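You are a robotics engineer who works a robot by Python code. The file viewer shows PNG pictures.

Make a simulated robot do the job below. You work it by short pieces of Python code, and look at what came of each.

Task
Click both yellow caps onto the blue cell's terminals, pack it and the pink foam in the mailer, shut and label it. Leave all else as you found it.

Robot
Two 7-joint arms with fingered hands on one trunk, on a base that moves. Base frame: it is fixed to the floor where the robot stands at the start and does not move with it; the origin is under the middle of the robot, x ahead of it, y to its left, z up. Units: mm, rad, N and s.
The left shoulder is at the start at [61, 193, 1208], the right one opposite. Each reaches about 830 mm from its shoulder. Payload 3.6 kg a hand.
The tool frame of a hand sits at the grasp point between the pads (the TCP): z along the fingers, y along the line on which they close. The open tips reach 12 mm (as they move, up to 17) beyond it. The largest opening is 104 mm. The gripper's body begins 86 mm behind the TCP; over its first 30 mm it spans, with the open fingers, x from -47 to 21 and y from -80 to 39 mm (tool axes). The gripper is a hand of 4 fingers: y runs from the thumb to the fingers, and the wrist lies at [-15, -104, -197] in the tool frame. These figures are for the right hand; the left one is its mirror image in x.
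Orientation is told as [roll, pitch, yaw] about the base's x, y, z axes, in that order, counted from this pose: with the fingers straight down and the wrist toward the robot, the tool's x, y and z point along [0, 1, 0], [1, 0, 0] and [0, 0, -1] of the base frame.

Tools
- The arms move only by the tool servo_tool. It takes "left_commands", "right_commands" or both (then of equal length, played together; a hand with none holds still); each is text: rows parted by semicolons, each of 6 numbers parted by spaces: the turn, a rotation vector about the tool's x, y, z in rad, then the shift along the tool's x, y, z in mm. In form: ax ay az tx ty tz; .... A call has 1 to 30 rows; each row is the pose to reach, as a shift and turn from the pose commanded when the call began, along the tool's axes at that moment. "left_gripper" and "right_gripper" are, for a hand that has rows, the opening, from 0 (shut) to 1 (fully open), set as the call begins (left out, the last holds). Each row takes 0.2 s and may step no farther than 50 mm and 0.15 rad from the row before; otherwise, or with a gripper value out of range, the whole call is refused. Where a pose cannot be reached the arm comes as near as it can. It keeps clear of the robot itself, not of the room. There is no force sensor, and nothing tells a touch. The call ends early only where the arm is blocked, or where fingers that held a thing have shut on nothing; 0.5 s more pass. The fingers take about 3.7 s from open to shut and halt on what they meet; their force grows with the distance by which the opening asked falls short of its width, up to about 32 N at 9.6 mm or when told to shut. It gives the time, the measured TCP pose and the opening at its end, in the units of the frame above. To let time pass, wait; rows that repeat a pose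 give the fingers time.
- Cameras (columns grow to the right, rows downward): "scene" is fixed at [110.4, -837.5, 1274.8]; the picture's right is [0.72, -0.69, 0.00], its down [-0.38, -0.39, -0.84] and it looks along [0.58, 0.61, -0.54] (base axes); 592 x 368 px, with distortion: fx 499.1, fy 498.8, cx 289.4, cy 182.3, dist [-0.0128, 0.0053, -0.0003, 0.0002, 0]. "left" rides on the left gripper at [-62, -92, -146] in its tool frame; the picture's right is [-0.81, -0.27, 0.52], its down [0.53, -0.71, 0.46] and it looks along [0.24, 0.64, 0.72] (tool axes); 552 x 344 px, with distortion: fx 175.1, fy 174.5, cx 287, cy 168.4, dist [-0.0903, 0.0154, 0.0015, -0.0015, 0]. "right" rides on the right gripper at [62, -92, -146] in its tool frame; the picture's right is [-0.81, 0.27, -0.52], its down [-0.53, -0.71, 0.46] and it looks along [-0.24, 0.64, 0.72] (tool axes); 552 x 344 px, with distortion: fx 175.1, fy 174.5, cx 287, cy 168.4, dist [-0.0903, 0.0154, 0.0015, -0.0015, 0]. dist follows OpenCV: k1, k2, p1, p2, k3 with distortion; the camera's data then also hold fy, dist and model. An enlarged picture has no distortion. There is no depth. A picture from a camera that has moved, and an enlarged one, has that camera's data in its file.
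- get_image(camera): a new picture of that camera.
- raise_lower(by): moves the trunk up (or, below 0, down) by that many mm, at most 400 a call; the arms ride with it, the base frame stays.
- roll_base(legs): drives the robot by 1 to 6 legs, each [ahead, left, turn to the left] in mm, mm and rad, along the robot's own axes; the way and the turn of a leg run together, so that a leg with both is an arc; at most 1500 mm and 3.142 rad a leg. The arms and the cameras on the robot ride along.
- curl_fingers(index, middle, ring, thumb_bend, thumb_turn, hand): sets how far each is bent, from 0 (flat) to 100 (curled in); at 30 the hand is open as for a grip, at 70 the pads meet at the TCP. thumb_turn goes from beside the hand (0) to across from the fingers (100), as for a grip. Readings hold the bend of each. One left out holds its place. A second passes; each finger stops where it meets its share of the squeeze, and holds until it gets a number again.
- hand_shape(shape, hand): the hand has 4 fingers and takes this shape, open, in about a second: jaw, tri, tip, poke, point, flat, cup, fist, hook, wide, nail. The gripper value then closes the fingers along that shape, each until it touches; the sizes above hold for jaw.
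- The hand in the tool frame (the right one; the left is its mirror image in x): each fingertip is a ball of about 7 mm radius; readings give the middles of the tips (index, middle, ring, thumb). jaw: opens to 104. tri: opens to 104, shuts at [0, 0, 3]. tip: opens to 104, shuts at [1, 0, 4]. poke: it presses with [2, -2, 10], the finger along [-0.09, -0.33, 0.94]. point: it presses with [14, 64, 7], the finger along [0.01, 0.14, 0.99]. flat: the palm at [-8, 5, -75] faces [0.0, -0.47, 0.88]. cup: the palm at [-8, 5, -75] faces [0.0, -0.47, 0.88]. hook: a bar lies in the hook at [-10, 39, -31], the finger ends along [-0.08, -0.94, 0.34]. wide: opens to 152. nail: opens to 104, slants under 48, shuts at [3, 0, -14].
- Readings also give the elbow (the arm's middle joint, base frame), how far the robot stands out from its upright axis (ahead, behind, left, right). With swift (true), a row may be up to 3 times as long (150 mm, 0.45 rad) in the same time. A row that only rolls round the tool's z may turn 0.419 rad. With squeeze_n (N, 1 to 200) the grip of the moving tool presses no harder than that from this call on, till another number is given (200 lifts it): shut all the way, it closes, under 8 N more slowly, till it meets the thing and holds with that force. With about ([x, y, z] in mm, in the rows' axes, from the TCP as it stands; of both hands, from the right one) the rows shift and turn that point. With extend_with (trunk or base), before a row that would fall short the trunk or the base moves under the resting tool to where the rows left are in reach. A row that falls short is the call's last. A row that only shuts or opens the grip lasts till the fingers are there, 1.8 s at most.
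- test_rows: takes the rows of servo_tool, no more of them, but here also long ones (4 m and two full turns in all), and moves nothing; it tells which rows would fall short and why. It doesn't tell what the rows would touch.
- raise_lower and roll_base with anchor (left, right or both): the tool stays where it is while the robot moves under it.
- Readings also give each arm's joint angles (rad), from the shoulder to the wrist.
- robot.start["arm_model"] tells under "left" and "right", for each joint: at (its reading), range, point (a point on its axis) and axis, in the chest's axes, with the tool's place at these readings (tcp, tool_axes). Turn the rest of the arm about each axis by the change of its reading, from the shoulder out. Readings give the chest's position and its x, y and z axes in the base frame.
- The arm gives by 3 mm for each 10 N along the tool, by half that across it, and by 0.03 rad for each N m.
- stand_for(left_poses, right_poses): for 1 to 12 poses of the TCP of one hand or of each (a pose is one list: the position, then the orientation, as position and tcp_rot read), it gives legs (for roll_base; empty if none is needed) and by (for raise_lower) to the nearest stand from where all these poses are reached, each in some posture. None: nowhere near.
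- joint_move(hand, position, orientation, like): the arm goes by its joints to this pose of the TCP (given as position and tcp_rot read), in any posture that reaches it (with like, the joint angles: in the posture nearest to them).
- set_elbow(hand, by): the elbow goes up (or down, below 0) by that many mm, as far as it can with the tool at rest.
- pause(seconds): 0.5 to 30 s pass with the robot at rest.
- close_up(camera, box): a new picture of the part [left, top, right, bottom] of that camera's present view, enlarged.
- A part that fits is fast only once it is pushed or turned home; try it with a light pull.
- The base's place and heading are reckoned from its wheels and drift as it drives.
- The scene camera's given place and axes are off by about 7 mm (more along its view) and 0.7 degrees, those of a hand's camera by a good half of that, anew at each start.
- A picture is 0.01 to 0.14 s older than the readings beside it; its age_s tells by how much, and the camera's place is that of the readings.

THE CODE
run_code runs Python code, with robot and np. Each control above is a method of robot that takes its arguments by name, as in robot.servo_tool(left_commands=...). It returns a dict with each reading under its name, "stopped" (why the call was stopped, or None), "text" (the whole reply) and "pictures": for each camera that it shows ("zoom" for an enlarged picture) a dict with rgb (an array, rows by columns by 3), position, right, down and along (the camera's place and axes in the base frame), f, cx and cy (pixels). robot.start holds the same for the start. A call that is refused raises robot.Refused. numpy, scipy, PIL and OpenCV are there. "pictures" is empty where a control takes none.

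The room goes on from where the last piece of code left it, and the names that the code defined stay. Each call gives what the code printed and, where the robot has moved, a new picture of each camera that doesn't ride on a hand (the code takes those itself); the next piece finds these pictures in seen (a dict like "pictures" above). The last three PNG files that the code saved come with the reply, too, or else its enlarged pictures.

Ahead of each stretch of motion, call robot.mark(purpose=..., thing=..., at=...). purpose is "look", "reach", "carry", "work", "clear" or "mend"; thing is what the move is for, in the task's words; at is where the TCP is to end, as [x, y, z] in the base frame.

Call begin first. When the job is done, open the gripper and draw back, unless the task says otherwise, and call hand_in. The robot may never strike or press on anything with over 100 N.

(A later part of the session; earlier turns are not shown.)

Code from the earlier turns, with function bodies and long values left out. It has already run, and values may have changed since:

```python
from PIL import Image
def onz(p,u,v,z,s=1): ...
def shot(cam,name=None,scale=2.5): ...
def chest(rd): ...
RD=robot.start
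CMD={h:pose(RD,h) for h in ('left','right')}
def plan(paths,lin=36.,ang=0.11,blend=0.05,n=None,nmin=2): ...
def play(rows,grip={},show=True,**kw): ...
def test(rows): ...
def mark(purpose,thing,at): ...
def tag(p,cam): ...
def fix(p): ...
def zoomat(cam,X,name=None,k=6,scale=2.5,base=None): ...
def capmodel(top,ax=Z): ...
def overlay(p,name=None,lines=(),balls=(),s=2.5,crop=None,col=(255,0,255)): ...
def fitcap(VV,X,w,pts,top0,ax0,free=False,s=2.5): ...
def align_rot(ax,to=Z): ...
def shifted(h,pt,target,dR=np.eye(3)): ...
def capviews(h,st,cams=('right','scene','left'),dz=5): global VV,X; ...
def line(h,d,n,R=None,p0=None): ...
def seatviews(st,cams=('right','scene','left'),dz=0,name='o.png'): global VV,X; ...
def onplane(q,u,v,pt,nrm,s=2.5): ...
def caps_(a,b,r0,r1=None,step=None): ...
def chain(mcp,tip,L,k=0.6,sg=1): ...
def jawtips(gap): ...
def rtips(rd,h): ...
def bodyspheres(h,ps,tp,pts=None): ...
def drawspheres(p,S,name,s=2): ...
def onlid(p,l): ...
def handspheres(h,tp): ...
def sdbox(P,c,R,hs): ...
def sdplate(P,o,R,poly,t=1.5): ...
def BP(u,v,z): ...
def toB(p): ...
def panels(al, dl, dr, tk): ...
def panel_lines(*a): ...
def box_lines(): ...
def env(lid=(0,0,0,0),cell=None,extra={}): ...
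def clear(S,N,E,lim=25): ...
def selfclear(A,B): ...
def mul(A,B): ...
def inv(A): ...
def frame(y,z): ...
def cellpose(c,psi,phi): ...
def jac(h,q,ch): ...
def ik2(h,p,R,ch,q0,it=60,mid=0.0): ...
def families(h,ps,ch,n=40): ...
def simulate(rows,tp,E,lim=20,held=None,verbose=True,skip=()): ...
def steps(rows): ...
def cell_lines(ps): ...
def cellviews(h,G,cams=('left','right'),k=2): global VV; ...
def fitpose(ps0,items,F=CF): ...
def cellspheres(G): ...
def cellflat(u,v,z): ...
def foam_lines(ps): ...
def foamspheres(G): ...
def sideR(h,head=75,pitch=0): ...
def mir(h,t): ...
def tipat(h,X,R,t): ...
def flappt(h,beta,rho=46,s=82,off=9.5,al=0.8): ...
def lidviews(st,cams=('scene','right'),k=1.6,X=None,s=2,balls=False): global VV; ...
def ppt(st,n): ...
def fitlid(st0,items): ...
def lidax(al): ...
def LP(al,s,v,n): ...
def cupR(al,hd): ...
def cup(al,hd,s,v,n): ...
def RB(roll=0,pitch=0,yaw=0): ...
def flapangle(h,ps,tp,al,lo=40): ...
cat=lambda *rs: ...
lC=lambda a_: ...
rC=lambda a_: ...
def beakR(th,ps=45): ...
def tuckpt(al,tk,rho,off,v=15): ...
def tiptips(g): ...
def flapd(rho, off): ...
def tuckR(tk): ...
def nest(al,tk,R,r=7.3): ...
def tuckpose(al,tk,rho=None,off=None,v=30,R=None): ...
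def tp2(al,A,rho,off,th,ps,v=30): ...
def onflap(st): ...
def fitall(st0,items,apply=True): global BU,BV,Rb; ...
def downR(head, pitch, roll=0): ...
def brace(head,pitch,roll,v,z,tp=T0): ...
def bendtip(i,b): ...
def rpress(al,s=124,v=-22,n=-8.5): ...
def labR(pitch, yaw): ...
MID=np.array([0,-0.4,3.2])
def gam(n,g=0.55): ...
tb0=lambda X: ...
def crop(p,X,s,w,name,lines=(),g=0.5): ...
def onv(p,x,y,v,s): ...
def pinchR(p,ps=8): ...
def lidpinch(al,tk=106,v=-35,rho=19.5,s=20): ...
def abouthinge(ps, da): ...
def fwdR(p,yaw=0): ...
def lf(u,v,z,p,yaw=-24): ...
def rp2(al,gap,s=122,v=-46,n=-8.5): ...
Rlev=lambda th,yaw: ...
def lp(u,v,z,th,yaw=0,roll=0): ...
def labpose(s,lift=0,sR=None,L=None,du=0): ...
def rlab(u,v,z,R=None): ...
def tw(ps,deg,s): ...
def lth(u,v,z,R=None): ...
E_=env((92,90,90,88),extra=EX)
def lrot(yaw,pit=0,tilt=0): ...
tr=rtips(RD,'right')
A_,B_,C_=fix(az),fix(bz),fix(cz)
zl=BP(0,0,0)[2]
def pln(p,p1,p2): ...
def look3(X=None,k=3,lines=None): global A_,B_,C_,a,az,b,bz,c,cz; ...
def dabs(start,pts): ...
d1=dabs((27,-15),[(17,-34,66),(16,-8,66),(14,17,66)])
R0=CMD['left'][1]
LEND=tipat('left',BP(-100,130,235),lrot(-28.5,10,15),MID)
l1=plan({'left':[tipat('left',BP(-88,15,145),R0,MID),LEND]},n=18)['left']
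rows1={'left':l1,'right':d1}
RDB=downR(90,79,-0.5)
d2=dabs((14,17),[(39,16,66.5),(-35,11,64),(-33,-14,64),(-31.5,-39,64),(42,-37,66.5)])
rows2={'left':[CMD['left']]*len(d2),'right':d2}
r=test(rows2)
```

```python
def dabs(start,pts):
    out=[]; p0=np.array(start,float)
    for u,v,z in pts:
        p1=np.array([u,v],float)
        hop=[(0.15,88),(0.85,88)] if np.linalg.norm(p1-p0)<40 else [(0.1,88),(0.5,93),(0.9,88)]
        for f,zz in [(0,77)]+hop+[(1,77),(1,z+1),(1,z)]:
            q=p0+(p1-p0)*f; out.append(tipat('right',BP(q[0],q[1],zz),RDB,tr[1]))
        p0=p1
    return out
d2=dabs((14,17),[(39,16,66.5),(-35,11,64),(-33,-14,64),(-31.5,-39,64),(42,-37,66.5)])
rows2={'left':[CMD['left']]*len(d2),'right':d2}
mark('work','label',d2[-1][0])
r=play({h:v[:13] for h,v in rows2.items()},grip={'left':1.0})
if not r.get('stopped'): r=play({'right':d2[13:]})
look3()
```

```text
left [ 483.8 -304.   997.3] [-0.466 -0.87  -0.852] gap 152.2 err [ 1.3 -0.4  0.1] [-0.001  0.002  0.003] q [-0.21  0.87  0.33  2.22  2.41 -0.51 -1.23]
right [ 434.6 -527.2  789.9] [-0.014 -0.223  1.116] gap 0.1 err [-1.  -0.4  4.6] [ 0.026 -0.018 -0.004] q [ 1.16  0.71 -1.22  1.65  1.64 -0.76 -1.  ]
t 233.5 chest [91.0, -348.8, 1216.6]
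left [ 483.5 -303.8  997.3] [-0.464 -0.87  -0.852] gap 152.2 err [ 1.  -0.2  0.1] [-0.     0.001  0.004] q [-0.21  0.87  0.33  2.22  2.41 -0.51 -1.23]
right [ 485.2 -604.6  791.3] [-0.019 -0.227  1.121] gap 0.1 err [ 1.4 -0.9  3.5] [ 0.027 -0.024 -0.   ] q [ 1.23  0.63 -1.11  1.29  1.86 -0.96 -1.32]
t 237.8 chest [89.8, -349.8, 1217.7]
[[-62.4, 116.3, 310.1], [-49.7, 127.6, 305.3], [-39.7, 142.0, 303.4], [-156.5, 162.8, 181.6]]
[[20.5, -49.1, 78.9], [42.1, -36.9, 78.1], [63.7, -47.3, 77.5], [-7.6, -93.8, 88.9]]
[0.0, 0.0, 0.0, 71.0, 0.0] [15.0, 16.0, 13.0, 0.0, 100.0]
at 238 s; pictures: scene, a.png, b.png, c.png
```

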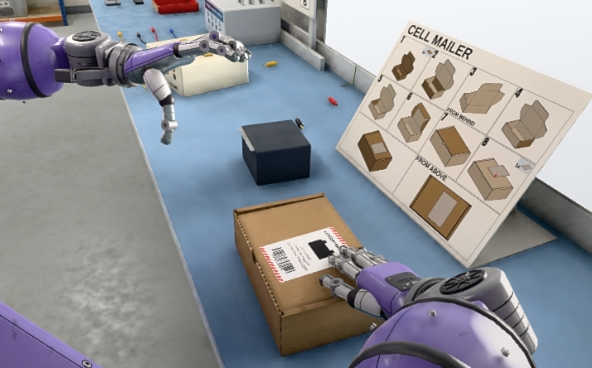

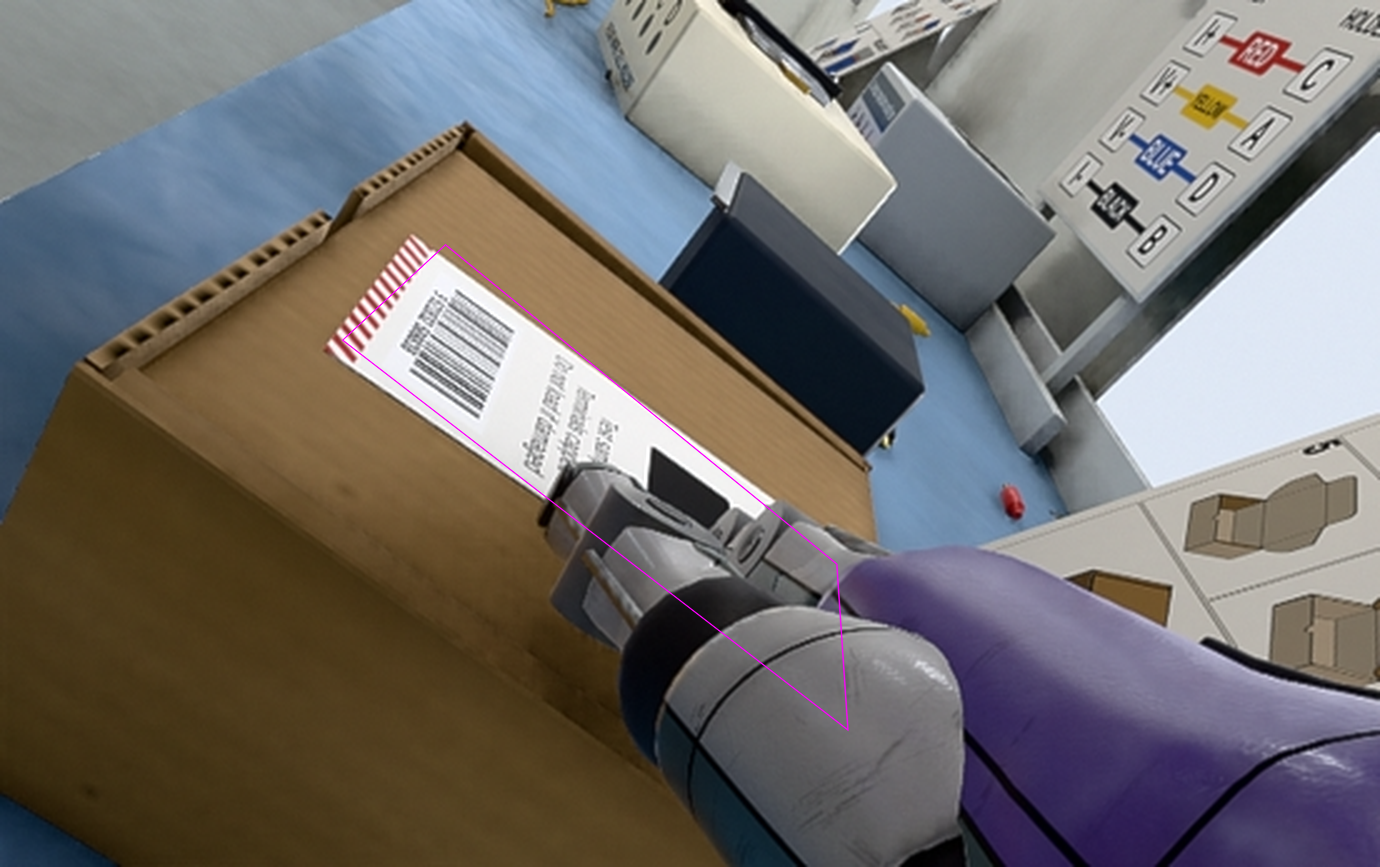

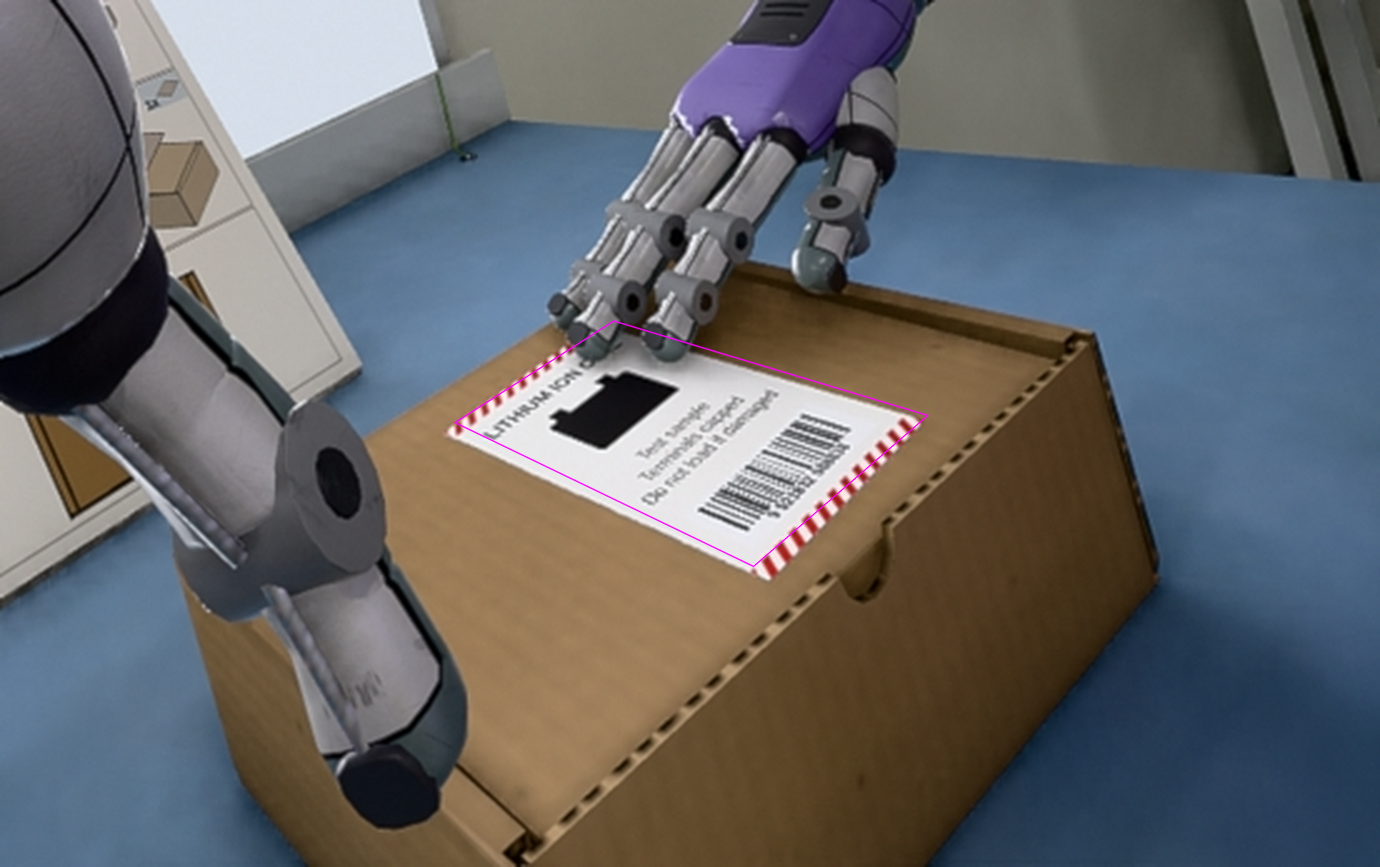

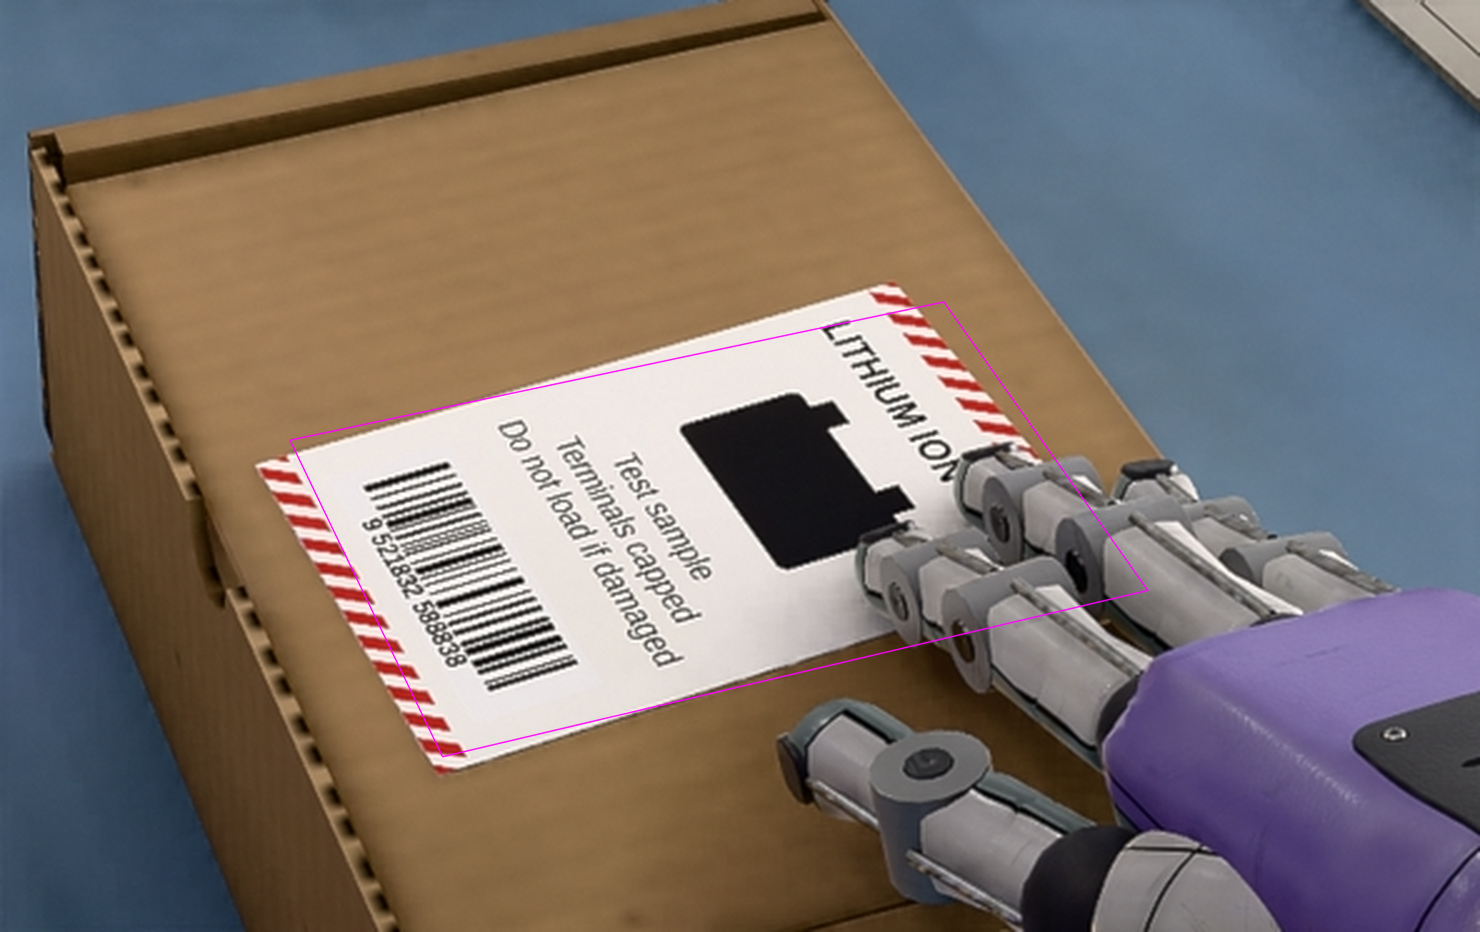

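```python
w=[tipat('right',BP(40,-42,115),RDB,tr[1]),tipat('right',BP(-60,-190,230),downR(65,68,0),tr[1])]
rows=plan({'right':w},lin=28)
simulate(rows,{'right':tr},E_,25,skip=('lid','dust')); r=test(rows)
# distance of the arm to the fixed camera at the end
q_,e_=ik2('right',*rows['right'][-1],chest(RD),np.array(RD['right_joint angles']),mid=0.1); pts=jac('right',q_,chest(RD))[3]
print([round(float(np.linalg.norm(p-np.array([110.4,-837.5,1274.8])))) for p in pts])
```

```text
rows 12 ik 0.1 self (249.3, 'indexD', 'indexD', 3) {'right': array([ 0.72,  1.62, -0.84,  2.24,  2.46, -0.35, -1.38])}
[(2.4, 'r:back/ringD', 0), (8.1, 'r:back/ringM', 0), (14.3, 'r:wallR/thumbD', 0), (20.3, 'r:back/ringP', 0), (22.3, 'r:wallR/indexP', 0), (23.1, 'r:back/middleD', 0), (23.2, 'r:wallR/indexM', 0), (23.7, 'r:wallR/middleP', 0), (23.8, 'r:back/middleM', 0), (24.4, 'r:wallR/ringP', 0), (24.5, 'r:wallR/thumbP', 0), (24.9, 'r:wallR/ringM', 0)]
every row is in reach
right fingertips at the last pose, as now bent (base frame): [[355.0, -601.0, 993.0], [379.0, -611.0, 994.0], [384.0, -633.0, 991.0], [302.0, -608.0, 997.0]]
[376, 321, 256, 198, 154, 217, 264]
at 238 s; pictures: scene
```

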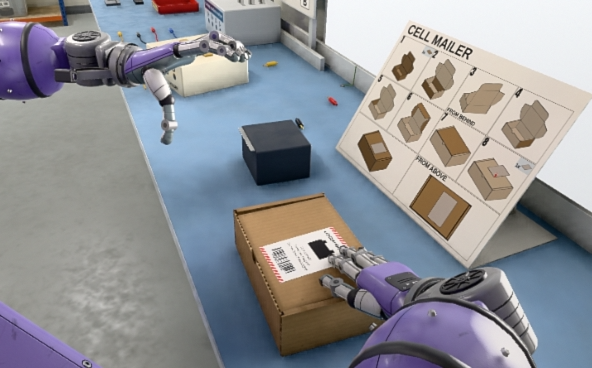

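```python
w=[tipat('right',BP(40,-46,125),downR(88,76,0),tr[1]),tipat('right',BP(0,-225,225),downR(55,48,0),tr[1])]
rows=plan({'right':w},lin=28,ang=0.09)
simulate(rows,{'right':tr},E_,25,skip=('lid','dust')); r=test(rows)
q_,e_=ik2('right',*rows['right'][-1],chest(RD),np.array(RD['right_joint angles']),mid=0.1); pts=jac('right',q_,chest(RD))[3]
print([round(float(np.linalg.norm(p-np.array([110.4,-837.5,1274.8])))) for p in pts], np.round(pts[3]))
```

```text
rows 13 ik 0.1 self (249.9, 'indexD', 'indexD', 3) {'right': array([ 0.09,  1.06, -0.09,  1.94,  2.48, -0.53, -1.65])}
[(2.7, 'r:back/ringD', 0), (8.4, 'r:back/ringM', 0), (14.3, 'r:wallR/thumbD', 0), (20.5, 'r:back/ringP', 0), (22.2, 'r:wallR/indexP', 0), (23.0, 'r:wallR/indexM', 0), (23.1, 'r:back/middleD', 0), (23.6, 'r:wallR/middleP', 0), (23.9, 'r:back/middleM', 0), (24.1, 'r:wallR/ringP', 0), (24.6, 'r:wallR/ringM', 0), (24.6, 'r:wallR/thumbP', 0)]
every row is in reach
right fingertips at the last pose, as now bent (base frame): [[396.0, -655.0, 984.0], [416.0, -669.0, 989.0], [418.0, -692.0, 983.0], [343.0, -652.0, 972.0]]
[376, 321, 277, 278, 262, 307, 334] [ -90. -796. 1086.]
at 238 s; pictures: scene
```

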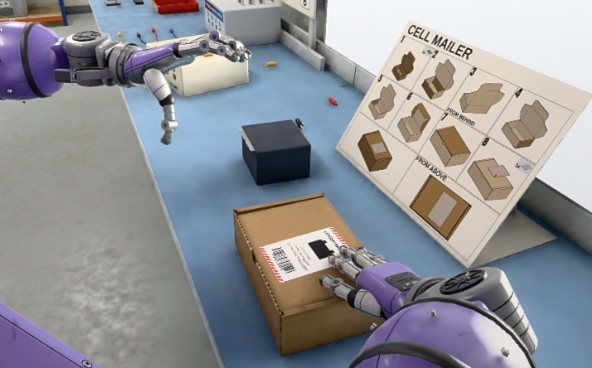

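```python
w=[tipat('right',BP(40,-46,125),downR(88,76,0),tr[1]),tipat('right',BP(20,-235,215),downR(55,48,0),tr[1])]
rows=plan({'right':w},lin=28,ang=0.09); r=test(rows)
if 'every row' in r['text']:
    mark('clear','label',w[-1][0]); r=play(rows); print(r['text'])
look3(BP(0,0,55),2.6,lines=[])
cz=zoomat('scene',BP(0,0,45),'c.png',2.0)
```

```text
every row is in reach
right fingertips at the last pose, as now bent (base frame): [[409.0, -673.0, 974.0], [429.0, -687.0, 979.0], [432.0, -710.0, 973.0], [357.0, -670.0, 962.0]]
left [ 484.3 -303.8  997.4] [-0.466 -0.87  -0.852] gap 152.2 err [ 1.8 -0.2  0.2] [-0.001  0.002  0.003] q [-0.21  0.87  0.33  2.22  2.41 -0.51 -1.22]
right [ 366.4 -710.   890.1] [-0.001 -0.737  0.507] gap 96.1 err [-1.4 -0.9 -0.3] [ 0.001 -0.004 -0.   ] q [ 0.2   1.07 -0.18  1.84  2.58 -0.57 -1.74]
t 240.9 chest [91.6, -349.7, 1216.7]
clock: 240.9
left_position: [484.3, -303.8, 997.4]
left_tcp_rot: [-0.466, -0.87, -0.852]
left_finger_gap: 152.2
left_shape: wide
left_bend: [15.0, 16.0, 13.0, 0.0, 100.0]
left_fingertips: [[-7.0, 82.2, -13.8], [10.6, 83.2, -12.9], [27.7, 84.1, -17.1], [-0.1, -83.6, -14.1]]
left_joint angles: [-0.209, 0.873, 0.333, 2.22, 2.414, -0.511, -1.223]
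left_elbow: [194.0, 83.5, 1037.1]
right_position: [366.4, -710.0, 890.1]
right_tcp_rot: [-0.001, -0.737, 0.507]
right_finger_gap: 96.1
right_shape: flat
right_bend: [1.0, 1.0, 0.0, 71.0, 0.0]
right_fingertips: [[12.3, 96.6, -25.1], [-10.6, 103.4, -15.7], [-32.5, 98.6, -24.2], [39.5, 55.5, -47.1]]
right_joint angles: [0.197, 1.072, -0.185, 1.836, 2.576, -0.571, -1.74]
right_elbow: [-79.9, -779.3, 1052.7]
right joints allow a turn about the tool's z of: [1.222, -2.618]
trunk travel left (down, up): [-440.0, 96.0]
robot x, y, heading: [53.1, -332.2, -0.409]
stands out: [508.0, 260.0, 512.0, 538.0]
chest position: [91.6, -349.7, 1216.7]
chest axes: [[0.8357, -0.3607, -0.4141], [0.3962, 0.9181, 0.0], [0.3802, -0.1641, 0.9102]]
[[-61.6, 116.7, 310.2], [-48.9, 128.0, 305.4], [-39.0, 142.4, 303.5], [-155.7, 163.1, 181.7]]
[[-6.4, -232.2, 213.6], [18.9, -236.1, 211.2], [31.5, -256.2, 214.3], [-54.6, -253.7, 202.2]]
[1.0, 1.0, 0.0, 71.0, 0.0] [15.0, 16.0, 13.0, 0.0, 100.0]
at 241 s; pictures: scene, a.png, b.png, c.png
```

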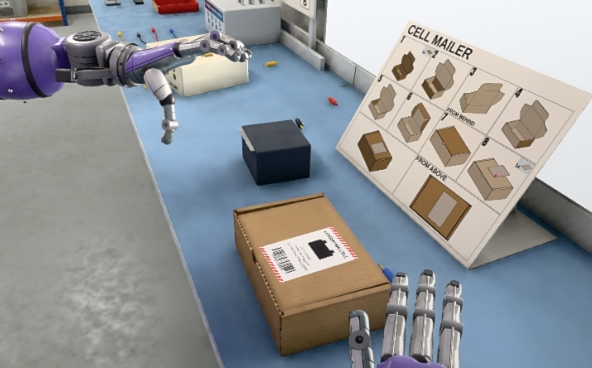

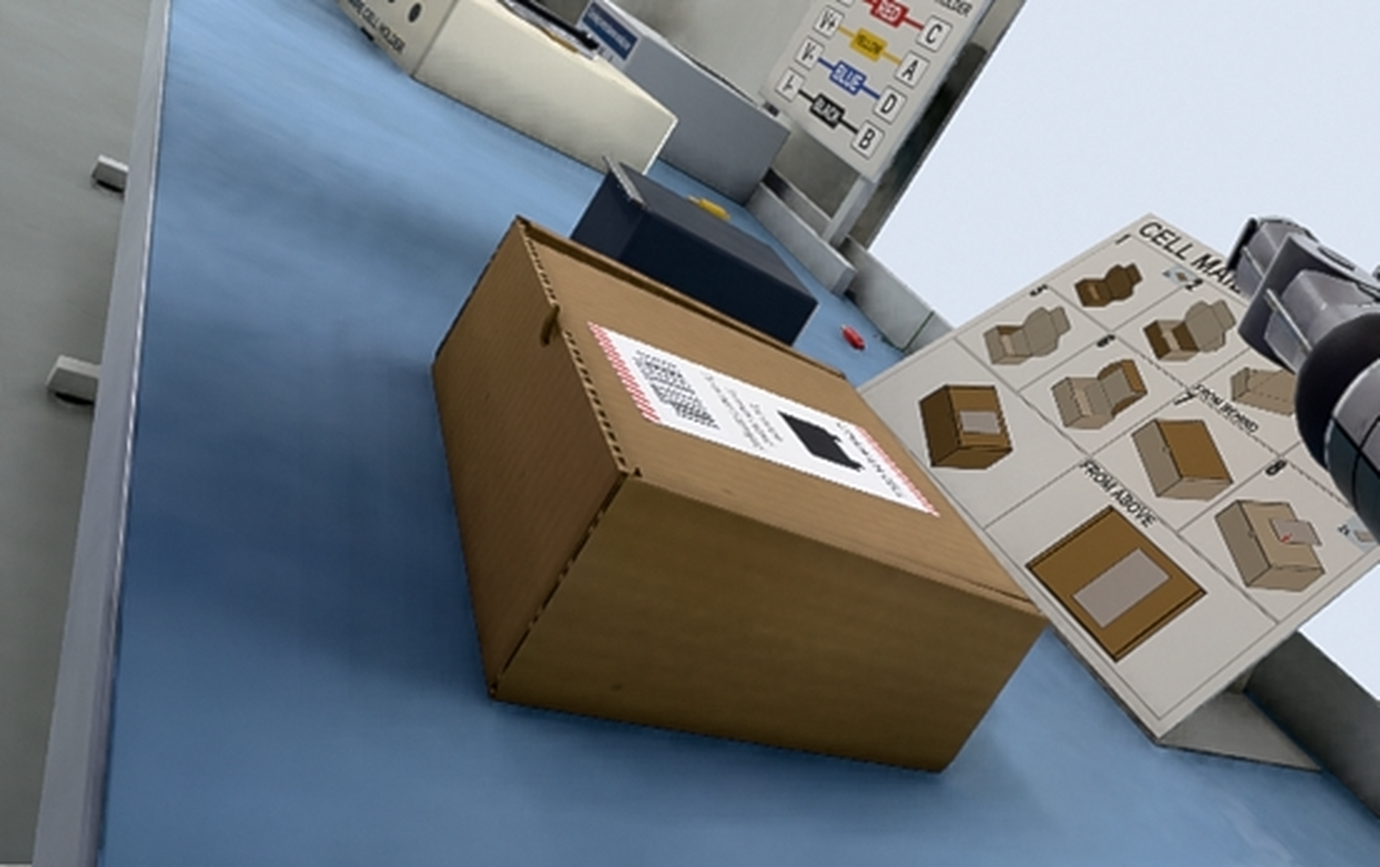

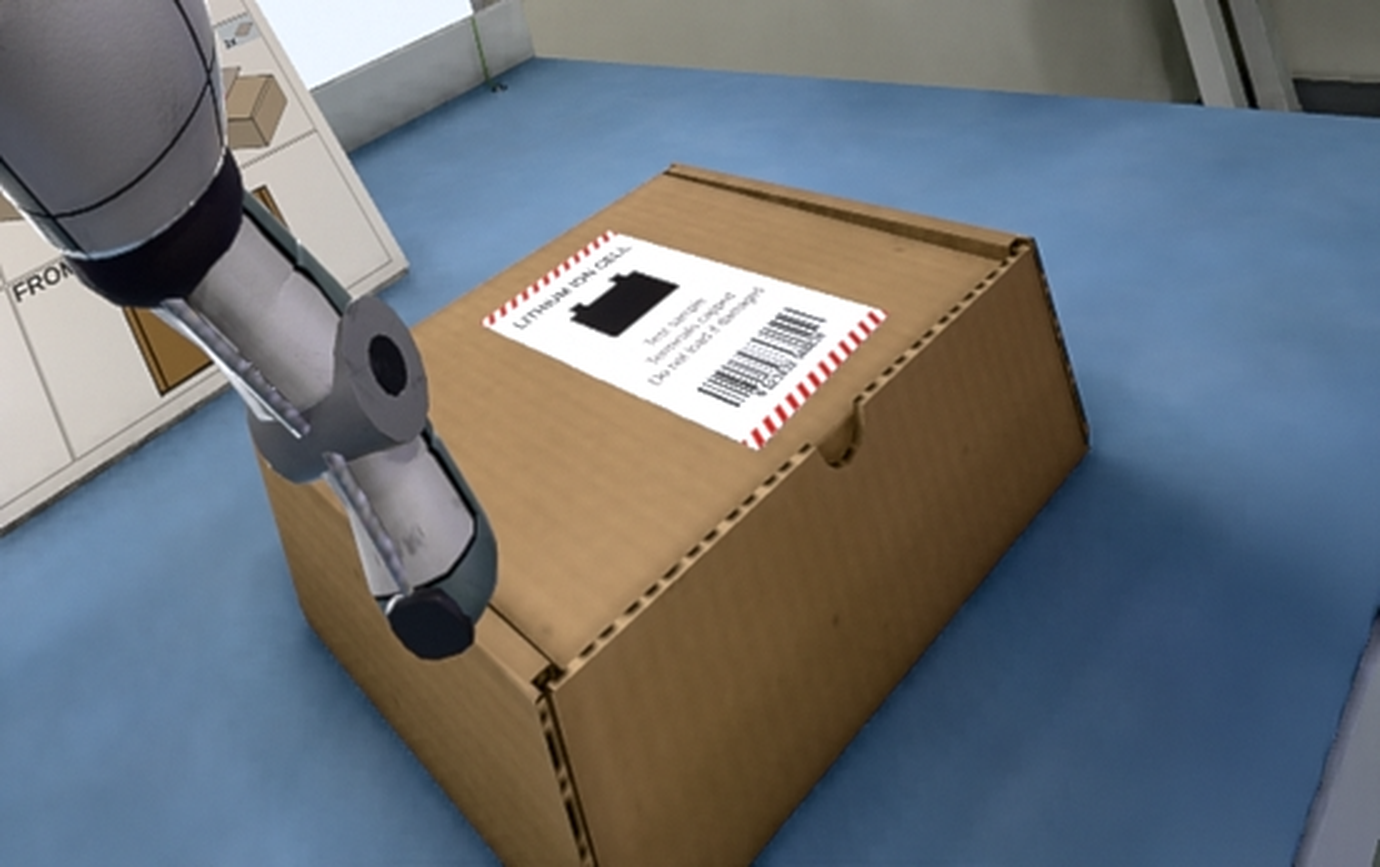

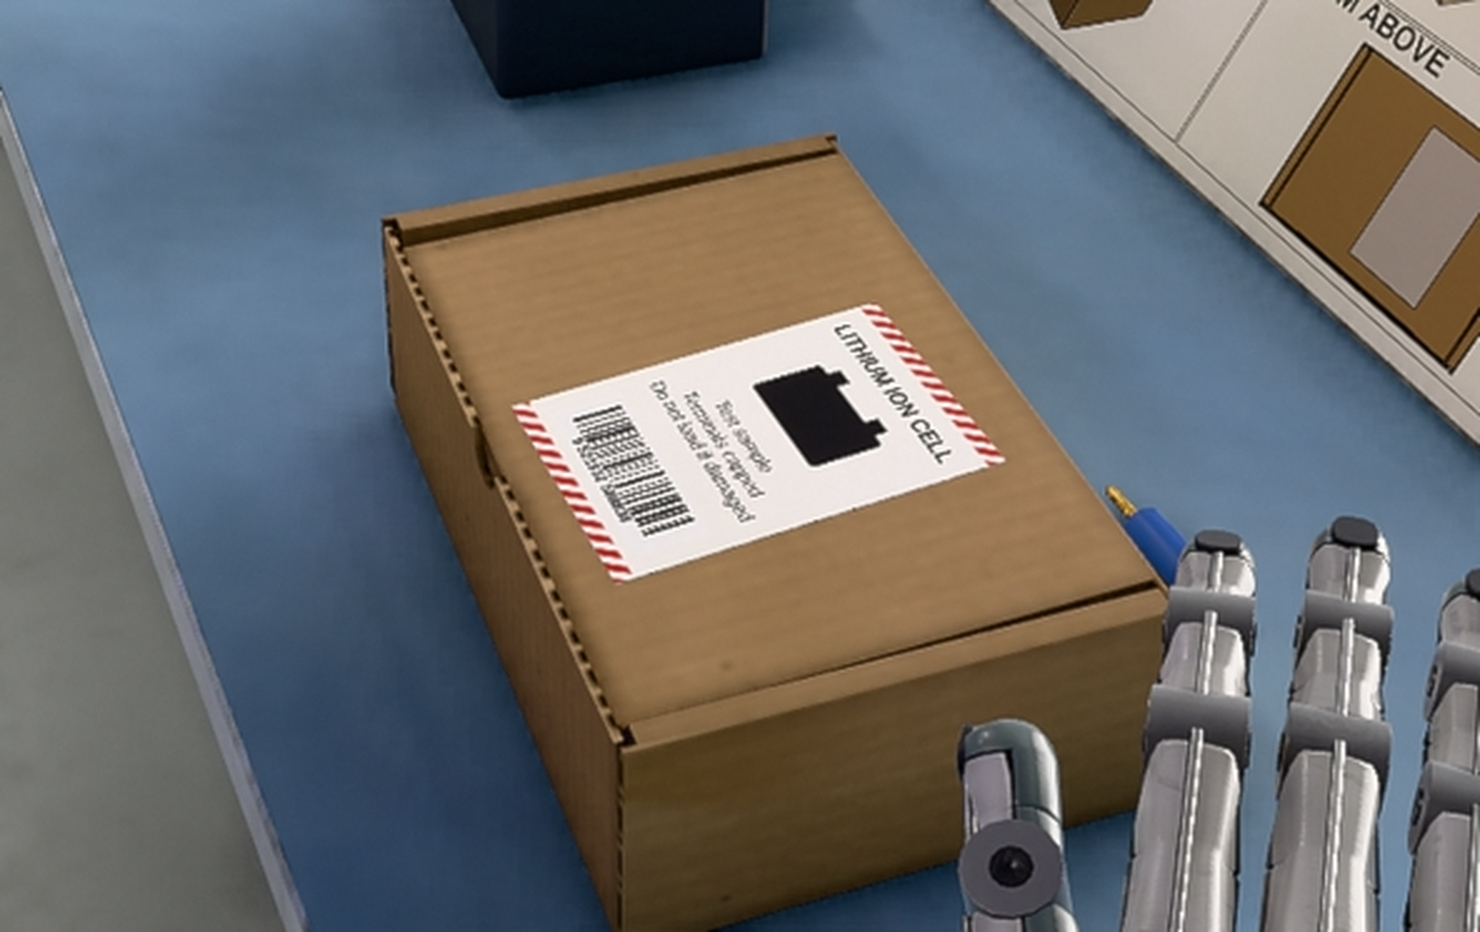

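```python
s0=robot.start['pictures']['scene']['rgb']; s1=shot('scene')['rgb']
im=np.vstack([s0,s1]); Image.fromarray(im).resize((592*2,368*4),Image.LANCZOS).save('cmp.png')
C_=fix(cz)
P=np.array([toB(onz(C_,*px,zl+z,2.5)) for px,z in [((512,404),69.5),((617,583),69.5),((1006,461),72),((872,303),72)]])
print(P.round(1),P.mean(0).round(1),np.degrees(np.arctan2(*((P[2]+P[3]-P[0]-P[1])[[1,0]]))))
```

```text
[[-62.7  18.7  69.5]
 [-57.6 -58.2  69.5]
 [ 56.7 -49.8  72. ]
 [ 50.4  26.6  72. ]] [ -3.3 -15.7  70.8] 4.099941172191973
at 241 s; pictures: cmp.png
```

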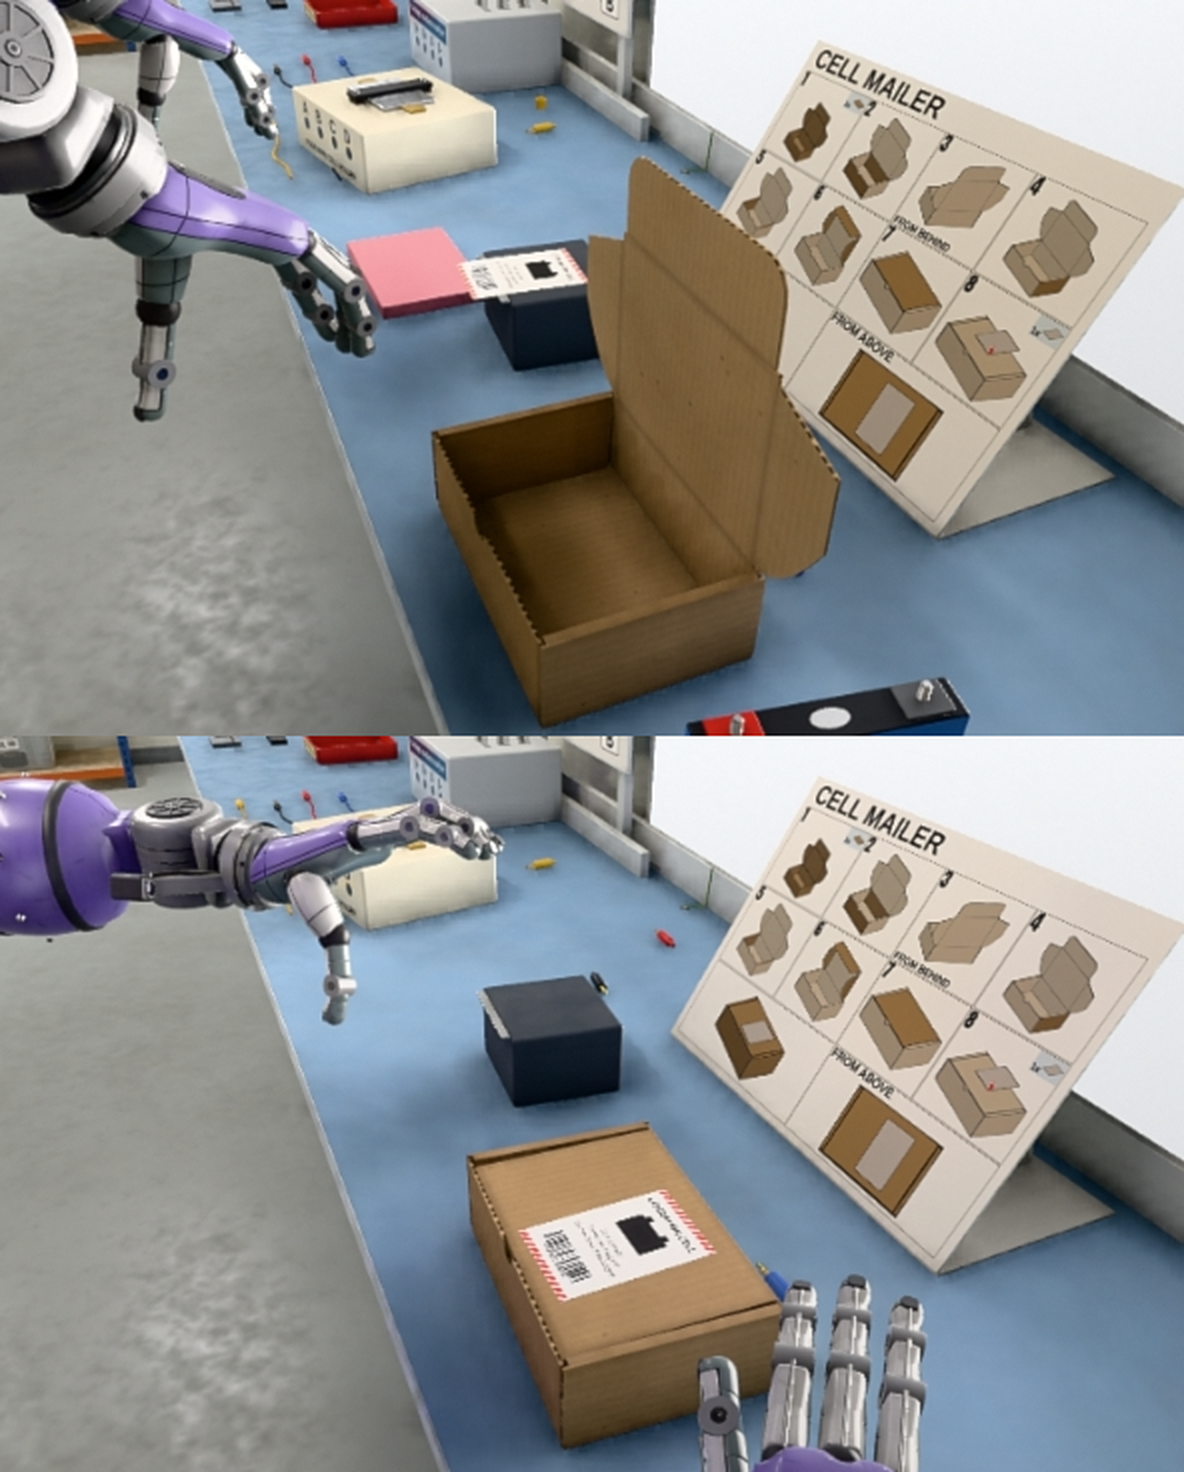

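Request:
hand_in()

```text
Handed in.
```

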